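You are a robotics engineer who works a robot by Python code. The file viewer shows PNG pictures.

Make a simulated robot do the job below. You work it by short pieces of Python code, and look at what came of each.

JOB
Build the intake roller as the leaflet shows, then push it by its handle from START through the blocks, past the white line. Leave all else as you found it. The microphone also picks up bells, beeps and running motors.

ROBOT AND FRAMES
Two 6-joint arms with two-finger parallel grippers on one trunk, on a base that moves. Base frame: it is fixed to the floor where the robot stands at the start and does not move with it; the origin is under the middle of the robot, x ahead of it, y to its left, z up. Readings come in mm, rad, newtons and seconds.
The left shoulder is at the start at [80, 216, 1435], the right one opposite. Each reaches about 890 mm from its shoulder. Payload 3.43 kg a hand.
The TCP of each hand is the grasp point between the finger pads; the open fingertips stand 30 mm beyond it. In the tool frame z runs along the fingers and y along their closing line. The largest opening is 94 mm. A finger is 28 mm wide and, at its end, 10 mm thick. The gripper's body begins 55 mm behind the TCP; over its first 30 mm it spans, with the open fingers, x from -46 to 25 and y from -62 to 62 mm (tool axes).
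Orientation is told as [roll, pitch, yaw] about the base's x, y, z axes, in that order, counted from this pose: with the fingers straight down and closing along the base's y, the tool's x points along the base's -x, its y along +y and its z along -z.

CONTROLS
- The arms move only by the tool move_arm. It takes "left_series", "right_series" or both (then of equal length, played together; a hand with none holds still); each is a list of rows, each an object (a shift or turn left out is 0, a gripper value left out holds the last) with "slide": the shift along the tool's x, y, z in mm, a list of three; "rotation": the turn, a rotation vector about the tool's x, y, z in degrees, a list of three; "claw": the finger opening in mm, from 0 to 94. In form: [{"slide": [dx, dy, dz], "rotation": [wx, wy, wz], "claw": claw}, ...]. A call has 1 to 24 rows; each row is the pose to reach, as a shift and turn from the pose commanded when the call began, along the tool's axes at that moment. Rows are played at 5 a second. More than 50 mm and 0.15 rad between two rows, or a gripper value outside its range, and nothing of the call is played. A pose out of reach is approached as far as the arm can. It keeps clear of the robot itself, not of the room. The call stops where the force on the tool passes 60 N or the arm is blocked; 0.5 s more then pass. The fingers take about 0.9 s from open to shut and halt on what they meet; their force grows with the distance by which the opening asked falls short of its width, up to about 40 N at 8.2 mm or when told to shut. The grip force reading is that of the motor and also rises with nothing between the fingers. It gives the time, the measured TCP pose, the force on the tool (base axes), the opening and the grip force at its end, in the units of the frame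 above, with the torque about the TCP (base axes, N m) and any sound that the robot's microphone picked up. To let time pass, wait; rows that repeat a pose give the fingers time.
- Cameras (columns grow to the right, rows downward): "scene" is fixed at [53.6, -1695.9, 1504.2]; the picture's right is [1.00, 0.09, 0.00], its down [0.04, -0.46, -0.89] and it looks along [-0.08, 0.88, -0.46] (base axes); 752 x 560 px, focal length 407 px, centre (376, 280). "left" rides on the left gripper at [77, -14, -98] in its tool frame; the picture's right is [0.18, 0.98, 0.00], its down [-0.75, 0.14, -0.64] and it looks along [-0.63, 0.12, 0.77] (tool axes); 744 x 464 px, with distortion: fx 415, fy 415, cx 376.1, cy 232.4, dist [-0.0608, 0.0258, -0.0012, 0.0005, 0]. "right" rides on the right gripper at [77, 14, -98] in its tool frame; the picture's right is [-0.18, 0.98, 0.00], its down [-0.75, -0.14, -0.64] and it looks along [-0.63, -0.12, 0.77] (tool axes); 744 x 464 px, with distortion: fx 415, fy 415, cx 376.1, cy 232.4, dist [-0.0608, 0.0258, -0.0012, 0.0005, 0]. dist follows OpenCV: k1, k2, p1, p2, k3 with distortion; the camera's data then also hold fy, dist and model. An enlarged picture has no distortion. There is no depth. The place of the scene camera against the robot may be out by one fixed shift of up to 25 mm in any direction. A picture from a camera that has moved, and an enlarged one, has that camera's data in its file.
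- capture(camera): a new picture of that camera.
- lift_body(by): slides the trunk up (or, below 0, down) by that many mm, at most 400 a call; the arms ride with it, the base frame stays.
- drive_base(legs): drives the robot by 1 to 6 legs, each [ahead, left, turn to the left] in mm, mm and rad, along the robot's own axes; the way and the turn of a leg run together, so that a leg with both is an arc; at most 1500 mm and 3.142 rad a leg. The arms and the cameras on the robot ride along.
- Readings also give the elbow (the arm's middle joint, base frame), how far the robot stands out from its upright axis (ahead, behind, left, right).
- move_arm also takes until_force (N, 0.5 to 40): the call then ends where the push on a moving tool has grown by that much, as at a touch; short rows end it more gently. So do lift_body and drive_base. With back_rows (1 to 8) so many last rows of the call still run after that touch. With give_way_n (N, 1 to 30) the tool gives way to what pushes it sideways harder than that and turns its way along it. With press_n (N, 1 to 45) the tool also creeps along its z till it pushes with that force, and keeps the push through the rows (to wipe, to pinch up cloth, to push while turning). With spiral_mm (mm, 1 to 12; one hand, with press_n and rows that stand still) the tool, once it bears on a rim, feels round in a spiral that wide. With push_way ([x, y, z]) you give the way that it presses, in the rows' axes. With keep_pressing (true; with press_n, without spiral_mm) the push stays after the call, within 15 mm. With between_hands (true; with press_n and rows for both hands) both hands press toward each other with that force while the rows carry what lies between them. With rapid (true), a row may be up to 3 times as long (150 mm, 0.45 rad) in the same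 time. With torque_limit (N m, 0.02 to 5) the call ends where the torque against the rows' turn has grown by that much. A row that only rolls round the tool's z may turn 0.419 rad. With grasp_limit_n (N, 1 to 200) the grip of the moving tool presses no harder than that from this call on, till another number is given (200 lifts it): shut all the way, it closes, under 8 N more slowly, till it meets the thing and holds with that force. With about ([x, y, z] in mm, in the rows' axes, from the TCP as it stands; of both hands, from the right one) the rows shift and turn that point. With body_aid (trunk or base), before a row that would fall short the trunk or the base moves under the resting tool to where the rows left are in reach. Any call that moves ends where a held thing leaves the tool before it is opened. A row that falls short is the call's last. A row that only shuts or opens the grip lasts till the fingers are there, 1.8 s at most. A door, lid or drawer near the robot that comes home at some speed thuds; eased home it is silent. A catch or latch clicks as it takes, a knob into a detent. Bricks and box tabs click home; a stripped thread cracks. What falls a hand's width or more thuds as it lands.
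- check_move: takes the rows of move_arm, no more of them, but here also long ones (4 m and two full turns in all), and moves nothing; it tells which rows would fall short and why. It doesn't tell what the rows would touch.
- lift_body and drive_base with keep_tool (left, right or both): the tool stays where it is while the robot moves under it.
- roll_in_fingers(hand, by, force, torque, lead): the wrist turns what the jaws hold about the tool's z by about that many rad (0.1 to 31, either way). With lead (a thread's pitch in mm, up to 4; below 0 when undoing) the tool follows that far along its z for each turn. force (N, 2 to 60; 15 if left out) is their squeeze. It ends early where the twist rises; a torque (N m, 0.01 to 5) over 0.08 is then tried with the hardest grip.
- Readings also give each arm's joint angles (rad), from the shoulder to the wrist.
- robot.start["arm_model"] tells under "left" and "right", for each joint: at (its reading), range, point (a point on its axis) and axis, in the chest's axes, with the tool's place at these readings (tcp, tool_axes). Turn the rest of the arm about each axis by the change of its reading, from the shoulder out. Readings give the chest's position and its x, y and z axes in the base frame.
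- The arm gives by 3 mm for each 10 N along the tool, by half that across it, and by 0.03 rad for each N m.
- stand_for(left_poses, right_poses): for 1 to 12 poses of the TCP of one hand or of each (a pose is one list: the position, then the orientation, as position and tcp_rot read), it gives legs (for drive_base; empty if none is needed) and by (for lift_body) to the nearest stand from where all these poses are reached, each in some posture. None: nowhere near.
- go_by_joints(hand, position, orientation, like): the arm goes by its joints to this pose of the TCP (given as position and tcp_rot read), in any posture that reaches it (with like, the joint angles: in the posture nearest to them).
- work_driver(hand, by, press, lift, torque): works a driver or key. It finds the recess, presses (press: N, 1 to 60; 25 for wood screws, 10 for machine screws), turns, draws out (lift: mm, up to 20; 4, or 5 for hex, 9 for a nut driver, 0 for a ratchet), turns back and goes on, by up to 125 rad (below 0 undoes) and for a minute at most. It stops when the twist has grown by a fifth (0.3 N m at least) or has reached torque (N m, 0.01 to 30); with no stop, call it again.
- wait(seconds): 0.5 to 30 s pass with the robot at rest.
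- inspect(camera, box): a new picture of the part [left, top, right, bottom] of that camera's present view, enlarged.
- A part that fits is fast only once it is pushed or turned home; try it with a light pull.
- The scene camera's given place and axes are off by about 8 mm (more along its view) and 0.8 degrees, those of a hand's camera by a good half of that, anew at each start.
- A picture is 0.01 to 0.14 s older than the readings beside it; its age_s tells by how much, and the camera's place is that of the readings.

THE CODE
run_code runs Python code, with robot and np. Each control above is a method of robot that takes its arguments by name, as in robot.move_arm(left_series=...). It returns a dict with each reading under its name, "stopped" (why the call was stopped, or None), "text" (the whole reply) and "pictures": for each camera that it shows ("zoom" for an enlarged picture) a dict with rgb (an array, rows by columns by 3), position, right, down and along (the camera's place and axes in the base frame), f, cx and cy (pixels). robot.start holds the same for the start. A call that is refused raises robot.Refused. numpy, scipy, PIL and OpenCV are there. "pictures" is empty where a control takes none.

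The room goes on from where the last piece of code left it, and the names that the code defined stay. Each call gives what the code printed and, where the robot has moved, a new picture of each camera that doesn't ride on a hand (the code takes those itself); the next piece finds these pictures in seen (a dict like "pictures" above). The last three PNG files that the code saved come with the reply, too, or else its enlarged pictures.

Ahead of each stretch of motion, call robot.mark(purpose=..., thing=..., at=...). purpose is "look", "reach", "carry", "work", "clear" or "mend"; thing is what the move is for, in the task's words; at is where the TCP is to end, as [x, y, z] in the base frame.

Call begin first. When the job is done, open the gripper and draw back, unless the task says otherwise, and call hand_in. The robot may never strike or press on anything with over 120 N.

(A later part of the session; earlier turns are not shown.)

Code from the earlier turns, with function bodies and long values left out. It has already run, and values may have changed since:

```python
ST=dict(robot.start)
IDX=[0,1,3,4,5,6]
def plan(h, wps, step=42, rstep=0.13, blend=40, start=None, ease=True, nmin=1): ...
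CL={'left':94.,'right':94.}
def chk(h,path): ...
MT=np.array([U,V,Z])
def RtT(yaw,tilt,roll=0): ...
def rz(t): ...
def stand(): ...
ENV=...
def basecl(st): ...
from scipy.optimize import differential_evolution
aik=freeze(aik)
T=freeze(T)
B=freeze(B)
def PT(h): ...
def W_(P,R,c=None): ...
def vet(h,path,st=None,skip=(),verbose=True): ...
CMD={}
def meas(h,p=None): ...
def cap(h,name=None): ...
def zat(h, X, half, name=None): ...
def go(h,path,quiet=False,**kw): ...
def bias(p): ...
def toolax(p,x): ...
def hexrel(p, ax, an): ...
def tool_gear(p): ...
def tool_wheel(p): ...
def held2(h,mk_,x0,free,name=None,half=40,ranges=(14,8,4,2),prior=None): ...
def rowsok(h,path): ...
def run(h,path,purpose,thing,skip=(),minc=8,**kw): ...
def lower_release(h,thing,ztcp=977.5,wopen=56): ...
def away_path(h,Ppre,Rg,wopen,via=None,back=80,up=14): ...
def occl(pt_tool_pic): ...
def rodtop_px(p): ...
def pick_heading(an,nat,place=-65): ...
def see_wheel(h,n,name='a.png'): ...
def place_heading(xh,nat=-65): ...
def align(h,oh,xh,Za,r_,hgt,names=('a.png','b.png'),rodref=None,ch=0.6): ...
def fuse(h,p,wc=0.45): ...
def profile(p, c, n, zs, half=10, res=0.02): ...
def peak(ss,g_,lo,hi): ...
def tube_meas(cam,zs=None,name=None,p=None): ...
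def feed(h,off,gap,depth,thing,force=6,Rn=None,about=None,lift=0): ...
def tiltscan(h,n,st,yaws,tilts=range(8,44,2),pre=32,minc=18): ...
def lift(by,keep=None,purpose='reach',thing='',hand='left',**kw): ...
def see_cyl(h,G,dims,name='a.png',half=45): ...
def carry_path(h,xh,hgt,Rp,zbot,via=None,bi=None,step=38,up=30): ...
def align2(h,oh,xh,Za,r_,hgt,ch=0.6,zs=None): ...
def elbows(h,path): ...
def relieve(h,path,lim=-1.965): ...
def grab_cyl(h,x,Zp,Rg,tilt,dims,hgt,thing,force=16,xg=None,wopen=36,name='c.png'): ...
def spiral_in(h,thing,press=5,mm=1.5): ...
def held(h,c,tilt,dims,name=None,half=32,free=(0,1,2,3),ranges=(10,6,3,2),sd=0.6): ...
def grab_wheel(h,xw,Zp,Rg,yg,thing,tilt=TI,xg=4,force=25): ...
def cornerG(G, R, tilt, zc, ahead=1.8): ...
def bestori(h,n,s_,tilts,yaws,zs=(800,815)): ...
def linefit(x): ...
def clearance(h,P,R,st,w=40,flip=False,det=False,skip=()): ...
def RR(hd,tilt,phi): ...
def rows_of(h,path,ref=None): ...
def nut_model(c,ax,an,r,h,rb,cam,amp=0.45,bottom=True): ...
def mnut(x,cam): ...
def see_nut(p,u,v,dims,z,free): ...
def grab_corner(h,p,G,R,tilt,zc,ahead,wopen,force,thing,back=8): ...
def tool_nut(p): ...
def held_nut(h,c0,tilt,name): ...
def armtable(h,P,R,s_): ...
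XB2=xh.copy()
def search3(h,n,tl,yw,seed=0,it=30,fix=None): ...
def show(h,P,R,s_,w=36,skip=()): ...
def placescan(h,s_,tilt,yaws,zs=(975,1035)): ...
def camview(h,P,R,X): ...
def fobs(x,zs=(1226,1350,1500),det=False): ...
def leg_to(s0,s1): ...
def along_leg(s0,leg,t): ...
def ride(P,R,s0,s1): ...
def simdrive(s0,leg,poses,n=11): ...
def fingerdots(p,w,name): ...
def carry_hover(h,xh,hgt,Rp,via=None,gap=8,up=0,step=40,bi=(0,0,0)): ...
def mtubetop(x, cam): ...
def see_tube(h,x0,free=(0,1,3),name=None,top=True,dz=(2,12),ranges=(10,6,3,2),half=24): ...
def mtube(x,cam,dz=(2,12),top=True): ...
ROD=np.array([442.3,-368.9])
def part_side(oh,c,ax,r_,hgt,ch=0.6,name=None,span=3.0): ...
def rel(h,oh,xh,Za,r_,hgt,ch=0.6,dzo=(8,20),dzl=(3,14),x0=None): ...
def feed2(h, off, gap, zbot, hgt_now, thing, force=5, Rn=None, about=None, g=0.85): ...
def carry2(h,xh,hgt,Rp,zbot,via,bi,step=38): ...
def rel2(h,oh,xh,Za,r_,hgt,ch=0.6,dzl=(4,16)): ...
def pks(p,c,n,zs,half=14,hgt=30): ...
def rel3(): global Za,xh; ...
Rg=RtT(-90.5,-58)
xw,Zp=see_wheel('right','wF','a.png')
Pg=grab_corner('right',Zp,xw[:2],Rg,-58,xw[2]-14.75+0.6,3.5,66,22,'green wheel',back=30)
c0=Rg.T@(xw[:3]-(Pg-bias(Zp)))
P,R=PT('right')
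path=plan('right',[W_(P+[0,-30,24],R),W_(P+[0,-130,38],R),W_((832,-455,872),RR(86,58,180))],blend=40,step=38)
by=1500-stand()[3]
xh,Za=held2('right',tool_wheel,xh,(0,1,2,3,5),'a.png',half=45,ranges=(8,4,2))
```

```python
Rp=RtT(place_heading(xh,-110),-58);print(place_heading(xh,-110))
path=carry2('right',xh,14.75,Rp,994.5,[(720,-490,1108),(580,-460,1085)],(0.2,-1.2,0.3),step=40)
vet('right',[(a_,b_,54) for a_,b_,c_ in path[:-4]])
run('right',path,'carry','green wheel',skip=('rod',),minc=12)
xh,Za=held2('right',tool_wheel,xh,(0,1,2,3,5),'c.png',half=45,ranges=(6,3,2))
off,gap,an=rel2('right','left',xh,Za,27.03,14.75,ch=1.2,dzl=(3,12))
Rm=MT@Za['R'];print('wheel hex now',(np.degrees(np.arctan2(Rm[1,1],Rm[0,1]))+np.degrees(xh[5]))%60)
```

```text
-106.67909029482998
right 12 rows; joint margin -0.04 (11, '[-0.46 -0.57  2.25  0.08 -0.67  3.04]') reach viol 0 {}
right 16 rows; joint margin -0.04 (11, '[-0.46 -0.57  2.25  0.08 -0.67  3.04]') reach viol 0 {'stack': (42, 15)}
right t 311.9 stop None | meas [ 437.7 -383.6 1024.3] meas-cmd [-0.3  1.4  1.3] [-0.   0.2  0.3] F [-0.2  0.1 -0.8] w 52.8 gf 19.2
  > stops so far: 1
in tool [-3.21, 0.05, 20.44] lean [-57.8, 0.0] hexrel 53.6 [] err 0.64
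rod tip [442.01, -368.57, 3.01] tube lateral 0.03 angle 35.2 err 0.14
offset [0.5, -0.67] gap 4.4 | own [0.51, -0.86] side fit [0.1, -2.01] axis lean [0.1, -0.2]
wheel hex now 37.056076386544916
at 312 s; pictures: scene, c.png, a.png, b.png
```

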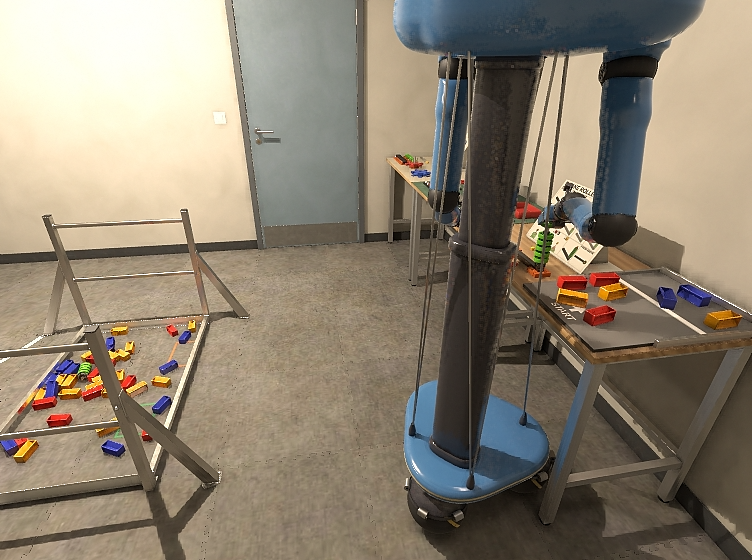

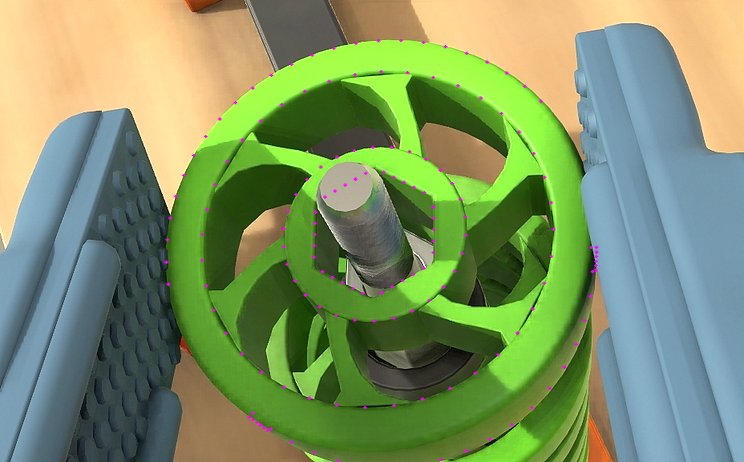

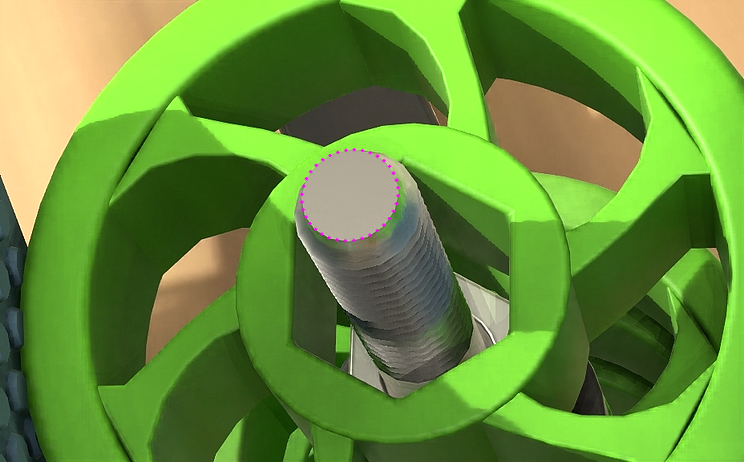

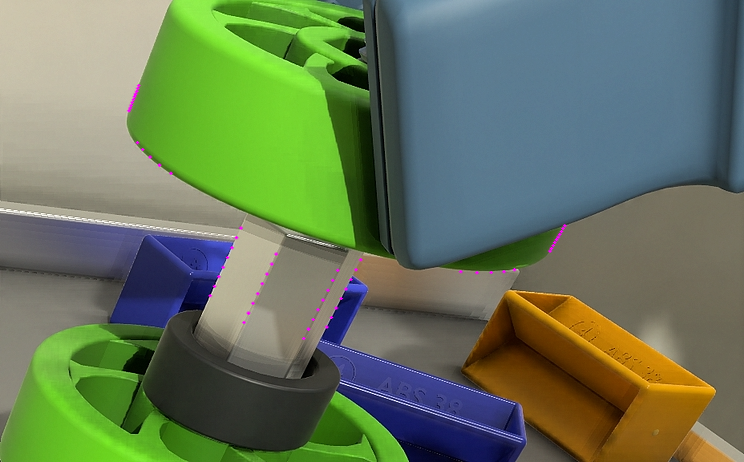

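```python
print(ST['right_joint angles'],[j['range'] for j in robot.start['arm_model']['right']['joints']] if 'joints' in robot.start['arm_model']['right'] else robot.start['arm_model']['right'].keys())
P,R=PT('right');show('right',P-[0,0,21],R,stand(),54,skip=('rod','stack'))
chk('right',[W_(P-[0,0,10],R,0),W_(P-[0,0,21],R,0)])
r=feed2('right',np.array([0.55,-0.6]),gap,973.3,0,'green wheel',force=6,g=.8)
p=zat('left',B(*ROD,982),45,'a.png');p=cap('right','b.png')
```

```text
[-0.457, -0.557, 0.0, 2.119, 0.11, -0.555, 3.016] dict_keys(['at', 'range', 'point', 'axis', 'slides', 'tcp', 'tool_axes'])
[-0.46, -0.55, 2.05, 0.11, -0.49, 3.01] mar -0.01 viol 0 {}
every row is in reach
right t 313.7 stop stopped in row 6 (right hand): the force on the tool changed by as much as was asked; the commanded pose now lies on the row's line, as far along as the tool got | meas [ 438.1 -383.4 1017.1] meas-cmd [0. 0. 0.] [0.2 0.1 0.3] F [ 0.6  0.7 -0.3] w 52.8 gf 19.7
  > stops so far: 1
  > stopped in row 6 (right hand): the force on the tool changed by as much as was asked; the commanded pose now lies on the row's line, as far along as the tool got
at 314 s; pictures: scene, a.png, b.png
```

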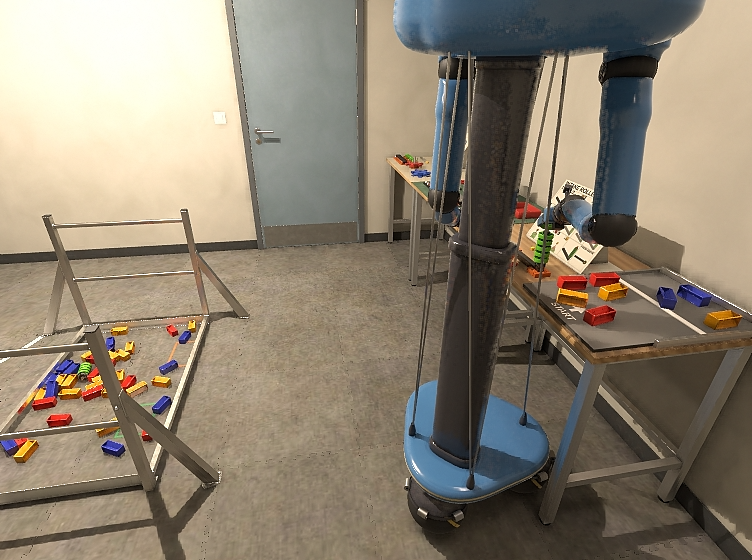

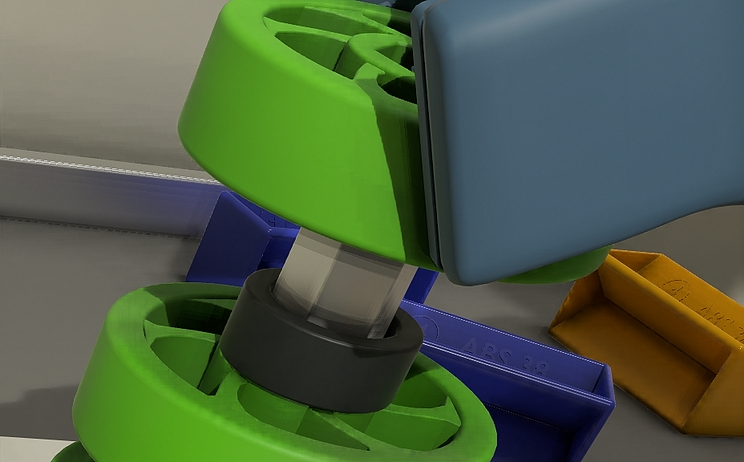

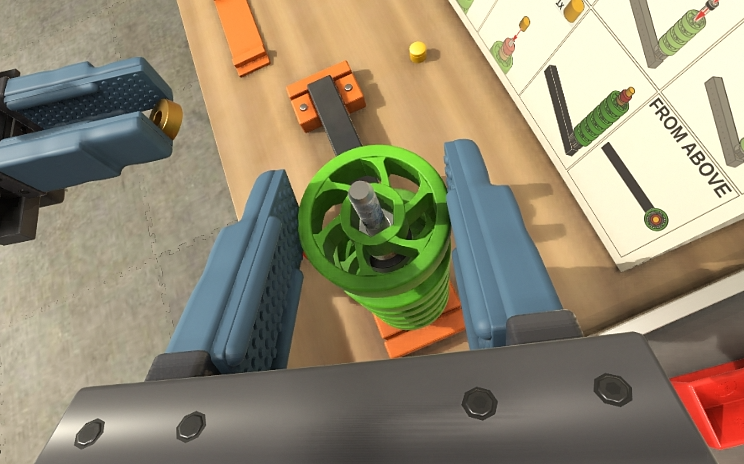

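```python
xh_old=xh.copy()
xh,Za=held2('right',tool_wheel,xh,(0,1,2,3,5),'c.png',half=45,ranges=(8,5,3,2))
off,gap,an=rel2('right','left',xh,Za,27.03,14.75,ch=1.2,dzl=(8,14))
p=zat('right',Za['P']+Za['R']@xh[:3],14,'a.png')
```

```text
in tool [-3.21, 0.04, 20.45] lean [-57.9, 0.0] hexrel 54.0 [] err 0.59
rod tip [442.23, -368.27, 3.0] tube lateral -0.05 angle 35.4 err 0.2
offset [0.31, 0.1] gap -1.9 | own [0.32, -0.17] side fit [-0.3, -1.73] axis lean [0.0, -0.2]
at 314 s; pictures: c.png, b.png, a.png
```

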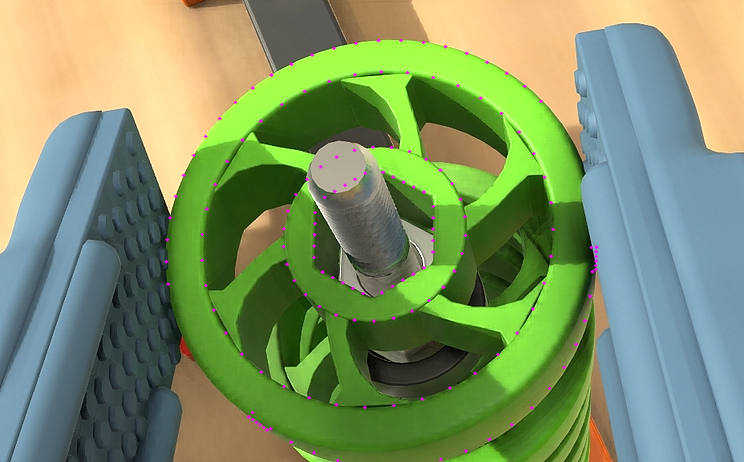

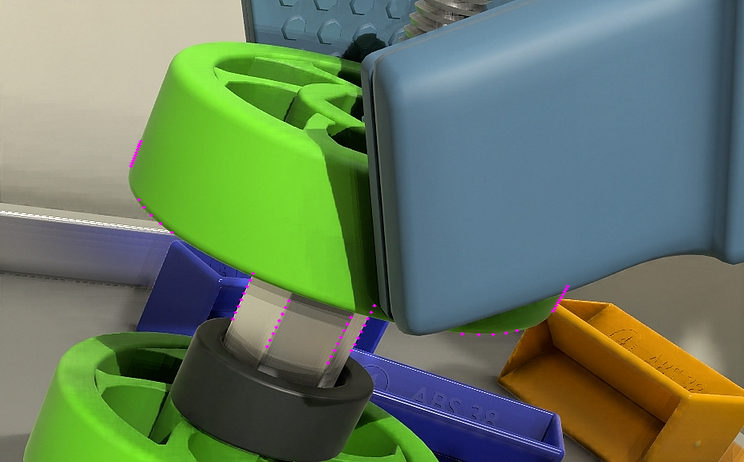

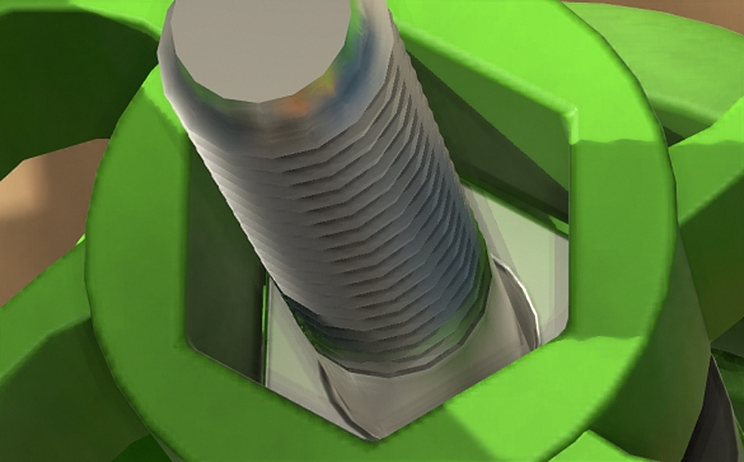

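```python
P,R=PT('right')
r=go('right',[W_(P+[-0.1,0,-z],R,0) for z in(2,5,8.5,11.5,13.6)],until_force=8)
p=zat('left',B(*ROD,982),45,'a.png');p=cap('right','b.png')
```

```text
right t 315.1 stop None | meas [ 437.  -383.7 1003.2] meas-cmd [-1.  -0.3 -0.3] [0.1 0.1 0.3] F [ 1.2 -0.9  0.4] w 52.8 gf 20.1
  > stops so far: 1
at 315 s; pictures: scene, a.png, b.png
```

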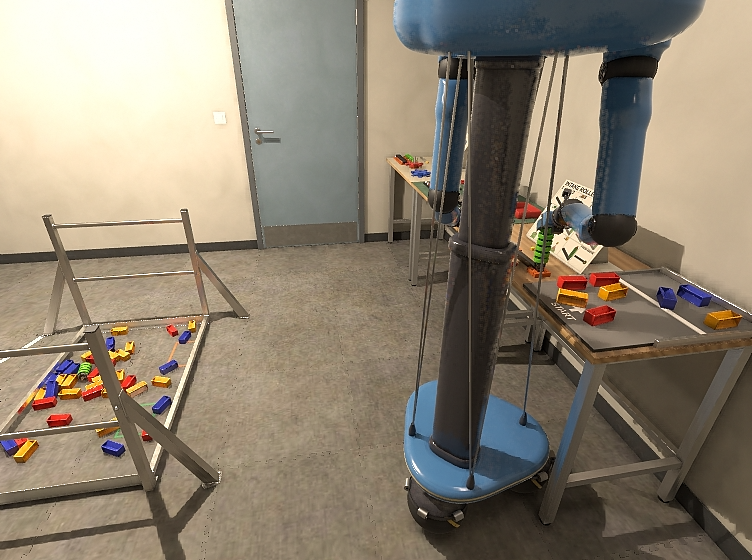

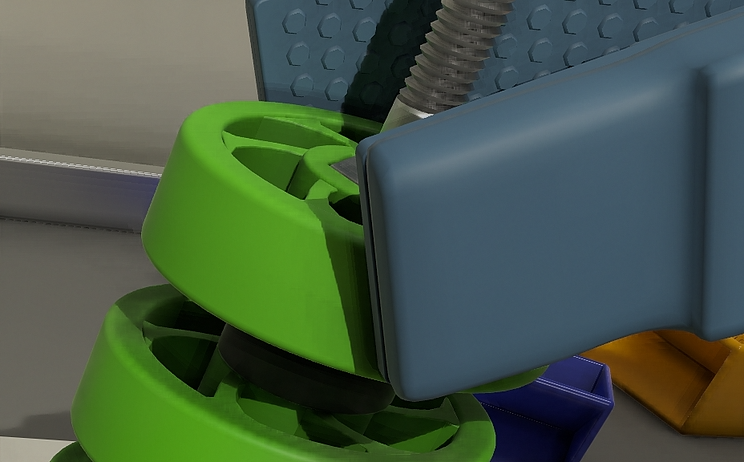

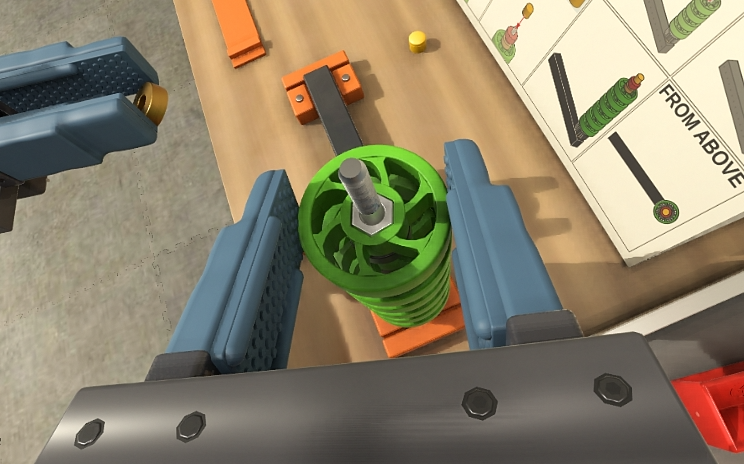

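```python
sN=stand();STACK=988;print(sN,robot.start['arm_model']['right']['range'])
print([l for l in ST['text'].split('\n') if 'trunk' in l])
for back in (0,20,40,60,80):
    s_=sN+[-back,0,0,0];s_[3]=1505
    print(back,[ (z,round(float(aik('left',np.r_[ROD,z],RtT(0,0),s_)[0][5]),2)) for z in (1030,1045,1055,1062,1070)],
      'nut pick',np.round(aik('left',np.array([383,-292,831.]),RtT(0,0),s_)[0][IDX],2),round(aik('left',np.array([383,-292,831.]),RtT(0,0),s_)[2]),'cap',round(aik('left',np.array([542,-151,831.]),RtT(20,0),s_)[2]),round(float(aik('left',np.array([542,-151,831.]),RtT(20,0),s_)[0][3]),2))
print(XB2)
for hd in (-30,-15,0,15):
    for z in (1010,1060):
        print(hd,z,end=' ');show('left',np.r_[ROD-18*np.array([np.cos(np.radians(hd)),np.sin(np.radians(hd))]),z],RtT(180+hd,-60),sN,24,skip=('rod','stack'))
```

```text
[ 127.8 -596.3    0.8 1499.3] [[-1.8675, 1.8675], [-1.15192, 2.16421], [0.0, 0.0], [0.03491, 2.56563], [-2.86234, 2.86234], [-2.00713, 2.00713], [-3.00197, 3.00197]]
['trunk travel left (down, up): [-831.0, 9.0]']
0 [(1030, -1.94), (1045, -1.99), (1055, -2.02), (1062, -2.04), (1070, -2.06)] nut pick [-0.5  0.1  1.3  0.  -1.3 -0.3] 0 cap 46 0.22
20 [(1030, -1.93), (1045, -1.97), (1055, -2.0), (1062, -2.02), (1070, -2.04)] nut pick [-0.5  0.1  1.2  0.  -1.3 -0.2] 0 cap 60 0.22
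40 [(1030, -1.9), (1045, -1.95), (1055, -1.98), (1062, -2.0), (1070, -2.02)] nut pick [-0.5  0.2  1.1  0.  -1.3 -0.2] 0 cap 74 0.22
60 [(1030, -1.88), (1045, -1.92), (1055, -1.95), (1062, -1.97), (1070, -1.99)] nut pick [-0.5  0.2  1.   0.  -1.3 -0.2] 0 cap 89 0.22
80 [(1030, -1.85), (1045, -1.89), (1055, -1.92), (1062, -1.94), (1070, -1.96)] nut pick [-0.5  0.3  0.9  0.  -1.2 -0.2] 0 cap 103 0.22
[-8.4 -0.2 24.6 -1.1  0.  11.5  7.4  4.5]
-30 1010 [-0.31, -0.26, 1.86, 0.95, -1.08, 1.93] mar 0.7 viol 0 {}
-30 1060 [-0.31, -0.26, 2.02, 0.89, -1.18, 2.07] mar 0.55 viol 0 {}
-15 1010 [-0.46, -0.36, 1.94, 0.74, -0.75, 2.25] mar 0.63 viol 0 {}
-15 1060 [-0.46, -0.36, 2.1, 0.64, -0.87, 2.39] mar 0.47 viol 0 {}
0 1010 [-0.68, -0.4, 1.97, 0.13, -0.52, 2.99] mar 0.01 viol 0 {}
0 1060 [-0.68, -0.41, 2.13, 0.11, -0.68, 3.02] mar -0.02 viol 0 {}
15 1010 [-0.92, -0.38, 1.95, -0.61, -0.66, -2.42] mar 0.58 viol 0 {}
15 1060 [-0.92, -0.38, 2.11, -0.52, -0.79, -2.54] mar 0.46 viol 0 {}
at 315 s; pictures: none, as the robot has not moved
```

```python
NUTP=np.array([383.3,-291.7]);CAPP=np.array([542.5,-151.])
def evalC(s_,verbose=False):
    S_=np.array(s_[:2])+rz(s_[2])[:2,:2]@[79.7,215.7]
    az=lambda X:np.degrees(np.arctan2(X[1]-S_[1],X[0]-S_[0]))
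    q1=aik('left',np.r_[ROD,1066],RtT(az(ROD),0),s_);q2=aik('left',np.r_[CAPP,829],RtT(az(CAPP),0),s_);q3=aik('left',np.r_[NUTP,829],RtT(az(NUTP),0),s_)
    print(np.round(s_[:2]),round(np.degrees(s_[2])),'shoulder',np.round(S_),'rod az',round(az(ROD)),'q',np.round(q1[0][IDX],2).tolist(),'cap elbow',round(q2[0][3],2),round(q2[2]),'nut elbow',round(q3[0][3],2),'base',round(basecl(s_)))
for c in [(20,-275,0),(30,-260,0),(40,-250,5),(60,-240,10),(80,-240,15),(60,-260,10),(100,-220,20)]:
    evalC(np.array([c[0],c[1],np.radians(c[2]),1505.]))
```

```text
[  20. -275.] 0 shoulder [100. -59.] rod az -42 q [-0.73, 0.34, 1.65, 0.0, -1.99, 0.0] cap elbow 0.82 0 nut elbow 1.24 base 145
[  30. -260.] 0 shoulder [110. -44.] rod az -44 q [-0.77, 0.35, 1.63, 0.0, -1.98, -0.0] cap elbow 0.87 0 nut elbow 1.23 base 135
[  40. -250.] 5 shoulder [101. -28.] rod az -45 q [-0.87, 0.4, 1.56, 0.0, -1.96, -0.0] cap elbow 0.78 0 nut elbow 1.16 base 117
[  60. -240.] 10 shoulder [101. -14.] rod az -46 q [-0.98, 0.42, 1.52, 0.0, -1.94, -0.0] cap elbow 0.75 0 nut elbow 1.12 base 90
[  80. -240.] 15 shoulder [101. -11.] rod az -46 q [-1.07, 0.43, 1.51, 0.0, -1.94, -0.0] cap elbow 0.75 0 nut elbow 1.12 base 64
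[  60. -260.] 10 shoulder [101. -34.] rod az -44 q [-0.95, 0.39, 1.58, 0.0, -1.96, 0.0] cap elbow 0.79 0 nut elbow 1.18 base 90
[ 100. -220.] 20 shoulder [101.  10.] rod az -48 q [-1.19, 0.47, 1.44, 0.0, -1.91, -0.0] cap elbow 0.69 0 nut elbow 1.05 base 40
at 315 s; pictures: none, as the robot has not moved
```

```python
SC=np.array([15,-270,0.,sN[3]])
def fobsR(x,det=False):
    P=np.array(x[:3]);R=RtT(x[3]+180,x[4])@rz(np.radians(x[5]))
    q,mar,viol,ds=clearance('right',P,R,SC,70,det=True);pen=max(0,.2-mar)*300+viol+max(0,100-ds['rod'])+max(0,60-min(ds.values()))+max(0,-.55-q[1])*30+(50 if q[6]<0 else 0)
    out=[]
    for z in (988,1060):
        u,v,D,C=camview('right',P,R,(ROD[0],ROD[1],z));pen+=max(0,abs(u-372)-70)*.3+max(0,35-v)*.3+max(0,v-300)*.3;out+=[round(u),round(v)]
    az=np.degrees(np.arctan2(ROD[1]-C[1],ROD[0]-C[0]));el=np.degrees(np.arcsin((C[2]-1025)/D))
    P0,R0_=ride(P,R,SC,sN);c0=clearance('right',P0,R0_,sN,70,det=True)[3];pen+=max(0,50-min(c0.values()))
    cost=pen+abs(az-45)*.3+abs(el-3)*.5+abs(D-230)*.03+abs(x[5])*.05
    if det: print(np.round(x,0),'uv',out,'D',round(D),'az',round(az),'el',round(el),'pen',round(pen,1),np.round(q[IDX],2).tolist(),'now at',np.round(P0))
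    return cost
for seed in (0,1):
    so=differential_evolution(fobsR,[(220,420),(-600,-400),(940,1120),(10,90),(-125,-70),(-40,40)],seed=seed,maxiter=40,popsize=10,polish=False);fobsR(so.x,det=True)
```

```text
[ 365. -449.  996.   34. -107.    6.] uv [358, 172, 316, 36] D 230 az 45 el 3 pen 0.0 [0.59, -0.4, 1.35, 2.05, -1.45, 0.97] now at [ 504. -485.  996.]
[ 356. -446.  997.   34. -107.   11.] uv [377, 168, 328, 38] D 236 az 45 el 3 pen 0.0 [0.61, -0.42, 1.36, 2.04, -1.47, 1.05] now at [ 496. -489.  997.]
at 315 s; pictures: none, as the robot has not moved
```

```python
OBSR=(np.array([348,-452,998.]),RtT(34+180,-106)@rz(np.radians(8)))
fobsR([348,-452,998,34,-106,8],True)
Po,Ro=ride(*OBSR,SC,sN);P,R=PT('right');print(Po)
CL['right']=68
path=plan('right',[W_(P+[-2,-62,8],RR(79,64,180),68),W_(Po,Ro,68)],blend=35)
for i in range(len(path)):
    Pp,Rr,c=path[i];print(i,np.round(T(Pp)),end=' ');show('right',T(Pp),MT@Rr,sN,70)
chk('right',path);CL['right']=0
leg=leg_to(sN,SC);print(leg)
simdrive(sN,leg,{'left':(*PT('left'),30),'right':(Po,Ro,70)},9)
```

```text
[ 348 -452  998   34 -106    8] uv [375, 161, 332, 32] D 243 az 44 el 4 pen 0.9 [0.7, -0.44, 1.39, 1.96, -1.52, 1.05] now at [ 495. -499.  998.]
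[ 494.6 -498.8  998. ]
0 [ 437. -404. 1006.] [-0.37, -0.61, 2.07, 0.38, -0.45, 2.7] mar 0.3 viol 0 {'stack': 40}
1 [ 438. -438. 1010.] [-0.11, -0.69, 2.07, 0.98, -0.55, 2.0] mar 0.46 viol 0 {}
2 [ 445. -453. 1009.] [0.12, -0.7, 2.0, 1.35, -0.71, 1.58] mar 0.45 viol 0 {}
3 [ 454. -462. 1007.] [0.31, -0.67, 1.91, 1.54, -0.9, 1.37] mar 0.48 viol 0 {}
4 [ 463. -470. 1005.] [0.47, -0.63, 1.81, 1.66, -1.08, 1.24] mar 0.52 viol 0 {}
5 [ 473. -479. 1003.] [0.58, -0.58, 1.69, 1.75, -1.24, 1.17] mar 0.57 viol 0 {}
6 [ 482. -487. 1001.] [0.66, -0.52, 1.57, 1.83, -1.37, 1.11] mar 0.63 viol 0 {}
7 [ 491. -496.  999.] [0.7, -0.46, 1.44, 1.92, -1.48, 1.06] mar 0.52 viol 0 {}
8 [ 495. -499.  998.] [0.7, -0.44, 1.39, 1.96, -1.52, 1.05] mar 0.49 viol 0 {}
right hand would fall short: row 4, 5, 6, 7, 8, 9 (row 4: the arm would meet the robot's body; short by 4.0 mm and 0.035 rad; the last pose is in reach with the trunk moved by -800.0 mm; with body_aid the robot looks for a place from which the rows are in reach)
[16.605397607038583, 353.26677750799354, -0.7597885423190862]
0.0 [ 128. -596.] 44 base 9 [('left', [334.0, -251.0, 978.0], 'stack', 122), ('right', [495.0, -499.0, 998.0], 'blocks', 56)]
0.1 [ 101. -561.] 38 base 35 [('left', [339.0, -237.0, 978.0], 'stack', 130), ('right', [475.0, -499.0, 998.0], 'blocks', 56)]
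0.2 [  77. -524.] 33 base 58 [('left', [345.0, -224.0, 978.0], 'stack', 138), ('right', [455.0, -498.0, 998.0], 'blocks', 61)]
0.4 [  56. -485.] 27 base 80 [('left', [352.0, -211.0, 978.0], 'table', 137), ('right', [436.0, -495.0, 998.0], 'blocks', 72)]
0.5 [  40. -444.] 22 base 99 [('left', [360.0, -200.0, 978.0], 'table', 136), ('right', [417.0, -490.0, 998.0], 'blocks', 78)]
0.6 [  28. -402.] 16 base 116 [('left', [369.0, -189.0, 978.0], 'jig', 136), ('right', [398.0, -483.0, 998.0], 'blocks', 86)]
0.8 [  19. -358.] 11 base 130 [('left', [379.0, -179.0, 978.0], 'jig', 129), ('right', [381.0, -474.0, 998.0], 'stack', 96)]
0.9 [  15. -314.] 5 base 142 [('left', [391.0, -170.0, 978.0], 'jig', 124), ('right', [364.0, -464.0, 998.0], 'stack', 100)]
1.0 [  15. -270.] 0 base 151 [('left', [403.0, -162.0, 978.0], 'jig', 122), ('right', [348.0, -452.0, 998.0], 'stack', 105)]
at 315 s; pictures: scene
```

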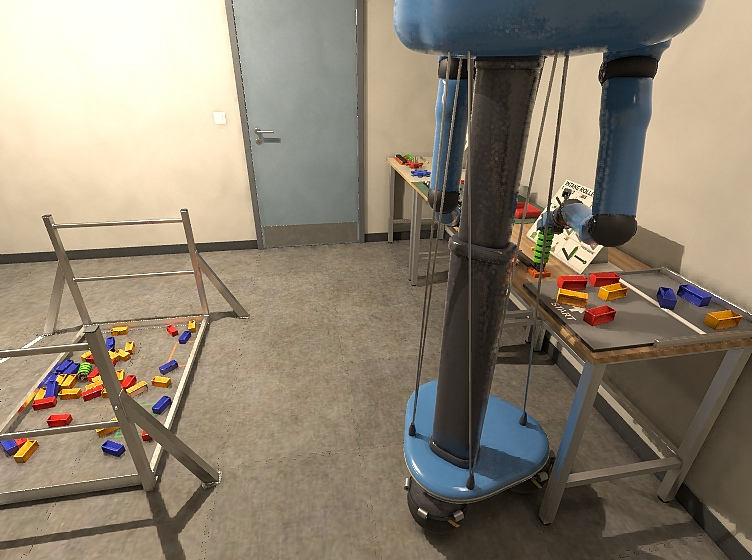

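```python
def elbow_rel(h,P,R,s_):
    E=aik(h,P,R,s_)[4];return rz(-s_[2])@(E-np.array([s_[0],s_[1],s_[3]]))
def fobsR(x,det=False):
    P=np.array(x[:3]);R=RtT(x[3]+180,x[4])@rz(np.radians(x[5]))
    q,mar,viol,ds=clearance('right',P,R,SC,70,det=True);E=elbow_rel('right',P,R,SC)
    pen=max(0,.2-mar)*300+viol+max(0,100-ds['rod'])+max(0,55-min(ds.values()))+max(0,E[1]+205)*.5+(50 if q[6]<0 else 0)+max(0,.6-q[3])*100
    out=[]
    for z in (990,1055):
        u,v,D,C=camview('right',P,R,(ROD[0],ROD[1],z));pen+=max(0,abs(u-372)-70)*.3+max(0,30-v)*.3+max(0,v-300)*.3;out+=[round(u),round(v)]
    az=np.degrees(np.arctan2(ROD[1]-C[1],ROD[0]-C[0]));el=np.degrees(np.arcsin((C[2]-1025)/D))
    P0,R0_=ride(P,R,SC,sN);c0=clearance('right',P0,R0_,sN,70,det=True)[3];pen+=max(0,50-min(c0.values()))
    cost=pen+abs(az-50)*.3+abs(el-5)*.5+abs(D-225)*.03+abs(x[5])*.05
    if det: print(np.round(x,0),'uv',out,'D',round(D),'az',round(az),'el',round(el),'pen',round(pen,1),np.round(q[IDX],2).tolist(),'elbow',np.round(E),'now at',np.round(P0))
    return cost
for seed in (0,1):
    so=differential_evolution(fobsR,[(220,480),(-600,-400),(940,1120),(10,100),(-125,-70),(-40,40)],seed=seed,maxiter=50,popsize=10,polish=False);fobsR(so.x,det=True)
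print(elbow_rel('right',*PT('right'),sN))
```

```text
[ 385. -456. 1011.   58. -112.  -27.] uv [352, 201, 384, 81] D 224 az 51 el 5 pen 0.2 [0.61, -0.15, 1.17, 1.87, -1.81, 0.58] elbow [  64. -205. -364.] now at [ 524. -476. 1011.]
[ 387. -462. 1009.   58. -109.  -33.] uv [334, 183, 377, 66] D 226 az 51 el 5 pen 0.0 [0.64, -0.15, 1.18, 1.83, -1.8, 0.5] elbow [  65. -205. -364.] now at [ 530. -479. 1009.]
[ -60.9 -285.6 -328.8]
at 315 s; pictures: none, as the robot has not moved
```

```python
xo_=[386,-460,1008,58,-109,-25];fobsR(xo_,True)
OBSR=(np.array(xo_[:3],float),RtT(xo_[3]+180,xo_[4])@rz(np.radians(xo_[5])))
Po,Ro=ride(*OBSR,SC,sN);P,R=PT('right');print(Po)
CL['right']=68
path=plan('right',[W_(P+[-4,-48,8],RR(77,58,180),68),W_((480,-462,1012),RR(92,72,170),68),W_(Po,Ro,68)],blend=30)
for i in range(len(path)):
    Pp,Rr,c=path[i];print(i,np.round(T(Pp)),np.round(elbow_rel('right',T(Pp),MT@Rr,sN)),end=' ');show('right',T(Pp),MT@Rr,sN,70)
chk('right',path);CL['right']=0
simdrive(sN,leg,{'left':(*PT('left'),30),'right':(Po,Ro,70)},9)
```

```text
[ 386 -460 1008   58 -109  -25] uv [353, 186, 381, 63] D 225 az 53 el 6 pen 0.5 [0.63, -0.16, 1.19, 1.82, -1.8, 0.64] elbow [  64. -204. -364.] now at [ 528. -478. 1008.]
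[ 527.7 -478.5 1008. ]
0 [ 436. -404. 1007.] [ -83. -282. -319.] [-0.39, -0.6, 2.09, 0.29, -0.5, 2.8] mar 0.2 viol 0 {}
1 [ 438. -432. 1011.] [-113. -251. -307.] [-0.18, -0.67, 2.12, 0.71, -0.57, 2.28] mar 0.45 viol 0 {}
2 [ 450. -442. 1012.] [-111. -202. -310.] [0.07, -0.65, 2.07, 1.05, -0.77, 1.79] mar 0.49 viol 0 {}
3 [ 462. -450. 1012.] [ -90. -166. -318.] [0.29, -0.61, 2.01, 1.2, -1.01, 1.52] mar 0.54 viol 0 {}
4 [ 475. -458. 1012.] [ -63. -148. -328.] [0.45, -0.55, 1.95, 1.27, -1.22, 1.35] mar 0.6 viol 0 {}
5 [ 485. -464. 1012.] [ -40. -144. -336.] [0.54, -0.5, 1.86, 1.36, -1.35, 1.21] mar 0.65 viol 0 {}
6 [ 493. -466. 1011.] [ -23. -147. -343.] [0.59, -0.45, 1.76, 1.46, -1.44, 1.09] mar 0.57 viol 0 {}
7 [ 501. -469. 1010.] [  -5. -154. -349.] [0.63, -0.39, 1.65, 1.56, -1.52, 0.98] mar 0.49 viol 0 {}
8 [ 509. -472. 1010.] [  14. -166. -355.] [0.65, -0.33, 1.52, 1.65, -1.6, 0.88] mar 0.41 viol 0 {}
9 [ 517. -475. 1009.] [  34. -181. -360.] [0.65, -0.26, 1.39, 1.73, -1.68, 0.78] mar 0.32 viol 0 {}
10 [ 525. -477. 1008.] [  55. -198. -363.] [0.64, -0.19, 1.24, 1.8, -1.77, 0.68] mar 0.24 viol 0 {}
11 [ 528. -478. 1008.] [  64. -204. -364.] [0.63, -0.16, 1.19, 1.82, -1.8, 0.64] mar 0.21 viol 0 {}
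right hand would fall short: row 5, 6, 7, 8, 9, 10, 11, 12 (row 5: the arm would meet the robot's body; short by 17.0 mm and 0.14 rad; another posture of the arm reaches the last pose; with body_aid the robot looks for a place from which the rows are in reach)
0.0 [ 128. -596.] 44 base 9 [('left', [334.0, -251.0, 978.0], 'stack', 122), ('right', [528.0, -478.0, 1008.0], 'blocks', 64)]
0.1 [ 101. -561.] 38 base 35 [('left', [339.0, -237.0, 978.0], 'stack', 130), ('right', [510.0, -482.0, 1008.0], 'blocks', 67)]
0.2 [  77. -524.] 33 base 58 [('left', [345.0, -224.0, 978.0], 'stack', 138), ('right', [492.0, -484.0, 1008.0], 'blocks', 57)]
0.4 [  56. -485.] 27 base 80 [('left', [352.0, -211.0, 978.0], 'table', 137), ('right', [473.0, -484.0, 1008.0], 'blocks', 56)]
0.5 [  40. -444.] 22 base 99 [('left', [360.0, -200.0, 978.0], 'table', 136), ('right', [455.0, -483.0, 1008.0], 'blocks', 56)]
0.6 [  28. -402.] 16 base 116 [('left', [369.0, -189.0, 978.0], 'jig', 136), ('right', [437.0, -480.0, 1008.0], 'blocks', 60)]
0.8 [  19. -358.] 11 base 130 [('left', [379.0, -179.0, 978.0], 'jig', 129), ('right', [419.0, -475.0, 1008.0], 'blocks', 66)]
0.9 [  15. -314.] 5 base 142 [('left', [391.0, -170.0, 978.0], 'jig', 124), ('right', [402.0, -468.0, 1008.0], 'blocks', 78)]
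1.0 [  15. -270.] 0 base 151 [('left', [403.0, -162.0, 978.0], 'jig', 122), ('right', [386.0, -460.0, 1008.0], 'stack', 81)]
at 315 s; pictures: scene
```

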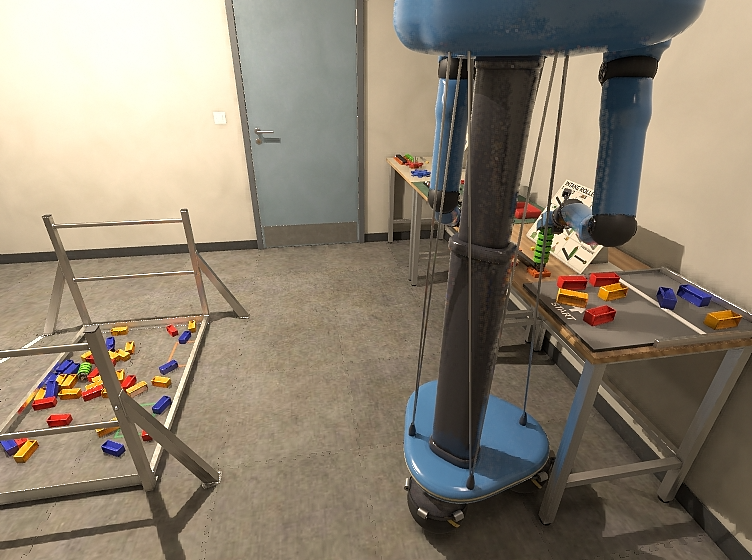

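```python
CL['right']=68
path=plan('right',[W_(P+[-3,-52,10],RR(79,56,180),68),W_((525,-450,1018),RR(98,64,168),68),W_(Po,Ro,68)],blend=30,rstep=.14)
for i in range(len(path)):
    Pp,Rr,c=path[i];print(i,np.round(T(Pp)),np.round(elbow_rel('right',T(Pp),MT@Rr,sN)),end=' ');show('right',T(Pp),MT@Rr,sN,70)
t=chk('right',path);CL['right']=0
```

```text
0 [ 437. -405. 1008.] [ -84. -278. -320.] [-0.36, -0.6, 2.1, 0.33, -0.53, 2.74] mar 0.26 viol 0 {}
1 [ 443. -434. 1013.] [-109. -236. -311.] [-0.11, -0.65, 2.14, 0.71, -0.71, 2.23] mar 0.42 viol 0 {}
2 [ 466. -440. 1015.] [ -89. -189. -322.] [0.16, -0.59, 2.1, 0.95, -0.96, 1.83] mar 0.47 viol 0 {}
3 [ 491. -445. 1016.] [ -53. -170. -336.] [0.33, -0.5, 2.03, 1.05, -1.19, 1.62] mar 0.53 viol 0 {}
4 [ 515. -449. 1017.] [ -16. -171. -349.] [0.44, -0.4, 1.95, 1.1, -1.37, 1.47] mar 0.61 viol 0 {}
5 [ 525. -453. 1017.] [   1. -171. -353.] [0.51, -0.35, 1.87, 1.21, -1.45, 1.32] mar 0.56 viol 0 {}
6 [ 526. -458. 1015.] [   7. -170. -354.] [0.57, -0.34, 1.77, 1.34, -1.49, 1.17] mar 0.52 viol 0 {}
7 [ 526. -463. 1014.] [  17. -172. -356.] [0.61, -0.31, 1.66, 1.47, -1.54, 1.04] mar 0.46 viol 0 {}
8 [ 527. -467. 1012.] [  28. -178. -359.] [0.64, -0.28, 1.53, 1.59, -1.61, 0.91] mar 0.4 viol 0 {}
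9 [ 527. -472. 1010.] [  41. -187. -361.] [0.65, -0.23, 1.4, 1.69, -1.68, 0.79] mar 0.32 viol 0 {}
10 [ 527. -477. 1009.] [  57. -199. -363.] [0.64, -0.18, 1.25, 1.79, -1.77, 0.68] mar 0.24 viol 0 {}
11 [ 528. -478. 1008.] [  64. -204. -364.] [0.63, -0.16, 1.19, 1.82, -1.8, 0.64] mar 0.21 viol 0 {}
right hand would fall short: row 4, 5, 6, 7, 8, 9, 10, 11, 12 (row 4: the arm would meet the robot's body; short by 3.0 mm and 0.017 rad; another posture of the arm reaches the last pose; with body_aid the robot looks for a place from which the rows are in reach)
at 315 s; pictures: scene
```

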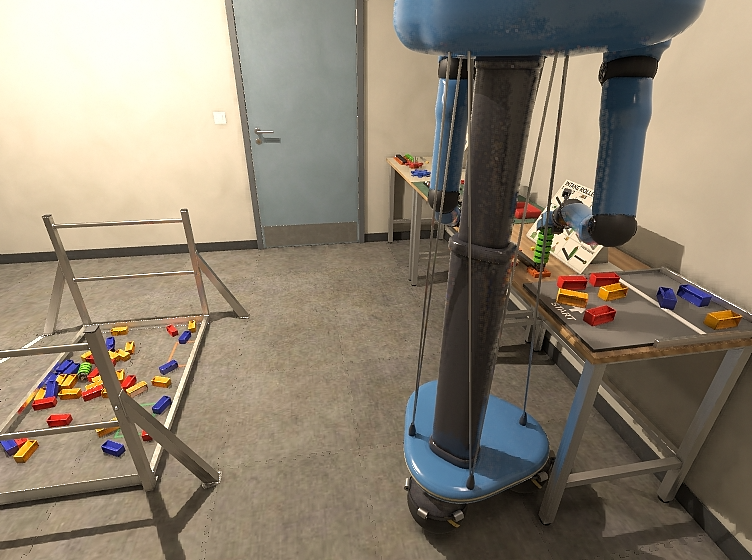

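```python
def pth(x):
    return plan('right',[W_(P+[x[0],-50,10],RR(x[1],x[2],180),68),W_((x[3],x[4],x[5]),RR(x[6],x[7],168),68),W_(Po,Ro,68)],blend=30,rstep=.14)
def fp(x):
    pa=pth(x);pen=0;L=0;pr=P
    for Pp,Rr,c in pa:
        Pt_,Rt_=T(Pp),MT@Rr;q,mar,viol,S_,E,Wr,fd,ud=aik('right',Pt_,Rt_,sN);e=rz(-sN[2])@(E-[sN[0],sN[1],sN[3]]);pen+=max(0,e[1]+194)+max(0,.1-mar)*200+(30 if q[6]<0 else 0);L+=np.linalg.norm(Pt_-pr);pr=Pt_
    return pen*3+L*.1+len(pa)
CL['right']=68
so=differential_evolution(fp,[(-6,2),(76,84),(45,60),(480,600),(-480,-425),(990,1040),(80,105),(45,90)],seed=0,maxiter=25,popsize=8,polish=False);print(np.round(so.x),so.fun)
path=pth(so.x)
for i in range(len(path)):
    Pp,Rr,c=path[i];print(i,np.round(T(Pp)),np.round(elbow_rel('right',T(Pp),MT@Rr,sN)),end=' ');show('right',T(Pp),MT@Rr,sN,70)
t=chk('right',path);CL['right']=0
```

```text
[  -3.   83.   47.  587. -426.  993.  102.   54.] 39.80810631946734
0 [ 437. -398. 1006.] [ -73. -278. -325.] [-0.39, -0.57, 2.1, 0.26, -0.6, 2.82] mar 0.18 viol 0 {'stack': 38}
1 [ 438. -423. 1011.] [ -87. -256. -321.] [-0.24, -0.59, 2.18, 0.42, -0.83, 2.56] mar 0.38 viol 0 {}
2 [ 462. -432. 1010.] [ -76. -217. -329.] [-0.01, -0.54, 2.16, 0.62, -1.02, 2.2] mar 0.41 viol 0 {}
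3 [ 502. -430. 1005.] [ -34. -194. -345.] [0.19, -0.43, 2.06, 0.78, -1.2, 1.9] mar 0.51 viol 0 {}
4 [ 541. -429.  999.] [  14. -195. -358.] [0.31, -0.29, 1.93, 0.87, -1.35, 1.69] mar 0.64 viol 0 {}
5 [ 575. -428.  995.] [  58. -207. -364.] [0.38, -0.17, 1.79, 0.92, -1.47, 1.52] mar 0.54 viol 0 {}
6 [ 580. -433.  995.] [  60. -206. -364.] [0.45, -0.16, 1.72, 1.05, -1.47, 1.38] mar 0.53 viol 0 {}
7 [ 572. -440.  997.] [  53. -201. -363.] [0.51, -0.19, 1.68, 1.19, -1.48, 1.24] mar 0.53 viol 0 {}
8 [ 563. -447.  999.] [  49. -197. -363.] [0.55, -0.2, 1.61, 1.33, -1.51, 1.11] mar 0.5 viol 0 {}
9 [ 555. -454. 1001.] [  48. -194. -362.] [0.59, -0.21, 1.54, 1.45, -1.56, 0.99] mar 0.45 viol 0 {}
10 [ 547. -461. 1003.] [  50. -195. -363.] [0.62, -0.2, 1.45, 1.57, -1.62, 0.88] mar 0.39 viol 0 {}
11 [ 539. -469. 1005.] [  54. -197. -363.] [0.64, -0.19, 1.34, 1.68, -1.69, 0.77] mar 0.32 viol 0 {}
12 [ 531. -476. 1007.] [  61. -202. -364.] [0.64, -0.17, 1.23, 1.79, -1.77, 0.67] mar 0.24 viol 0 {}
13 [ 528. -478. 1008.] [  64. -204. -364.] [0.63, -0.16, 1.19, 1.82, -1.8, 0.64] mar 0.21 viol 0 {}
every row is in reach
at 315 s; pictures: scene
```

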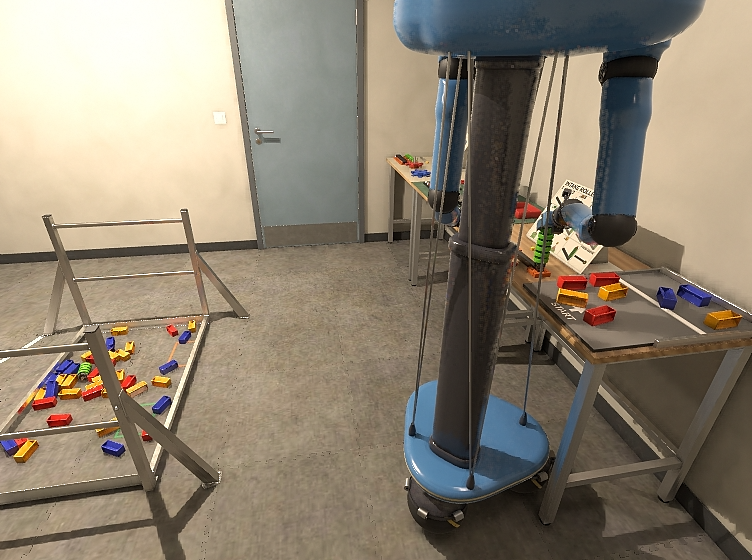

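```python
def fingercl(P,R,w):
    X=P+np.array([(x,sg*(w/2+t),z) for x in(-14,-7,0,7,14) for sg in(1,-1) for t in(0,10) for z in(30,20,10,0,-15)])@R.T
    return min(ENV['stack'](X).min(),ENV['rod'](X).min())
for xo_ in ([425,-468,1006,66,-108,-22],[435,-470,1006,70,-106,-20],[440,-468,1006,70,-106,-15]): fobsR(xo_,True)
xo_=[432,-470,1006,68,-107,-20];fobsR(xo_,True)
OBSR=(np.array(xo_[:3],float),RtT(xo_[3]+180,xo_[4])@rz(np.radians(xo_[5])));Po,Ro=ride(*OBSR,SC,sN)
CL['right']=68
path=plan('right',[W_(P+[-3,-54,12],RR(81,47,180),68),W_((570,-436,1005),RR(98,54,168),68),W_(Po,Ro,68)],blend=30,rstep=.14)
for i in range(len(path)):
    Pp,Rr,c=path[i];print(i,np.round(T(Pp)),np.round(elbow_rel('right',T(Pp),MT@Rr,sN)),'f',round(fingercl(T(Pp),MT@Rr,68)),end=' ');show('right',T(Pp),MT@Rr,sN,70)
t=chk('right',path);CL['right']=0
for t_ in np.linspace(0,1,9):
    s_=along_leg(sN,leg,t_);P2,R2=ride(Po,Ro,sN,s_);print(round(fingercl(P2,R2,68)),end=' ');show('right',P2,R2,s_,70)
```

```text
[ 425 -468 1006   66 -108  -22] uv [314, 177, 333, 44] D 215 az 68 el 6 pen 24.5 [0.57, 0.02, 1.01, 1.77, -1.86, 0.7] elbow [ 117. -240. -362.] now at [ 561. -457. 1006.]
[ 435 -470 1006   70 -106  -20] uv [311, 172, 325, 36] D 213 az 74 el 8 pen 32.3 [0.56, 0.08, 0.97, 1.72, -1.88, 0.75] elbow [ 135. -250. -358.] now at [ 570. -452. 1006.]
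[ 440 -468 1006   70 -106  -15] uv [310, 178, 311, 41] D 211 az 77 el 8 pen 31.7 [0.54, 0.09, 0.95, 1.72, -1.87, 0.83] elbow [ 139. -251. -358.] now at [ 572. -447. 1006.]
[ 432 -470 1006   68 -107  -20] uv [310, 175, 323, 40] D 214 az 72 el 7 pen 28.2 [0.56, 0.06, 0.98, 1.74, -1.87, 0.74] elbow [ 128. -246. -360.] now at [ 568. -454. 1006.]
0 [ 437. -400. 1007.] [ -75. -279. -324.] f 5 [-0.39, -0.58, 2.11, 0.25, -0.6, 2.83] mar 0.17 viol 0 {'stack': 39}
1 [ 439. -427. 1013.] [ -91. -257. -319.] f 18 [-0.23, -0.61, 2.19, 0.41, -0.82, 2.58] mar 0.37 viol 0 {}
2 [ 463. -437. 1013.] [ -83. -215. -326.] f 17 [0.0, -0.56, 2.17, 0.63, -1.0, 2.21] mar 0.39 viol 0 {}
3 [ 500. -437. 1010.] [ -45. -191. -342.] f 17 [0.2, -0.46, 2.09, 0.78, -1.18, 1.91] mar 0.48 viol 0 {}
4 [ 537. -436. 1008.] [  -0. -189. -354.] f 37 [0.32, -0.34, 1.98, 0.87, -1.33, 1.71] mar 0.58 viol 0 {}
5 [ 564. -437. 1005.] [  36. -197. -361.] f 60 [0.4, -0.23, 1.88, 0.93, -1.44, 1.55] mar 0.57 viol 0 {}
6 [ 570. -439. 1005.] [  44. -198. -362.] f 65 [0.46, -0.21, 1.79, 1.08, -1.46, 1.42] mar 0.54 viol 0 {}
7 [ 569. -441. 1005.] [  51. -200. -363.] f 66 [0.51, -0.19, 1.7, 1.21, -1.5, 1.3] mar 0.51 viol 0 {}
8 [ 569. -443. 1005.] [  60. -204. -364.] f 68 [0.55, -0.17, 1.59, 1.33, -1.55, 1.19] mar 0.46 viol 0 {}
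9 [ 569. -446. 1006.] [  71. -210. -364.] f 70 [0.57, -0.13, 1.48, 1.44, -1.61, 1.08] mar 0.4 viol 0 {}
10 [ 569. -448. 1006.] [  85. -219. -364.] f 72 [0.58, -0.09, 1.35, 1.55, -1.68, 0.98] mar 0.33 viol 0 {}
11 [ 568. -451. 1006.] [ 101. -229. -363.] f 74 [0.58, -0.03, 1.21, 1.64, -1.75, 0.88] mar 0.25 viol 0 {}
12 [ 568. -453. 1006.] [ 120. -242. -361.] f 74 [0.57, 0.03, 1.04, 1.72, -1.84, 0.78] mar 0.17 viol 0 {}
13 [ 568. -454. 1006.] [ 128. -246. -360.] f 74 [0.56, 0.06, 0.98, 1.74, -1.87, 0.74] mar 0.14 viol 0 {}
every row is in reach
74 [0.56, 0.06, 0.98, 1.74, -1.87, 0.74] mar 0.14 viol 0 {}
66 [0.56, 0.06, 0.98, 1.74, -1.87, 0.74] mar 0.14 viol 0 {}
59 [0.56, 0.06, 0.98, 1.74, -1.87, 0.74] mar 0.14 viol 0 {}
52 [0.56, 0.06, 0.98, 1.74, -1.87, 0.74] mar 0.14 viol 0 {}
46 [0.56, 0.06, 0.98, 1.74, -1.87, 0.74] mar 0.14 viol 0 {}
41 [0.56, 0.06, 0.98, 1.74, -1.87, 0.74] mar 0.14 viol 0 {}
37 [0.56, 0.06, 0.98, 1.74, -1.87, 0.74] mar 0.14 viol 0 {}
35 [0.56, 0.06, 0.98, 1.74, -1.87, 0.74] mar 0.14 viol 0 {}
34 [0.56, 0.06, 0.98, 1.74, -1.87, 0.74] mar 0.14 viol 0 {}
at 315 s; pictures: scene
```

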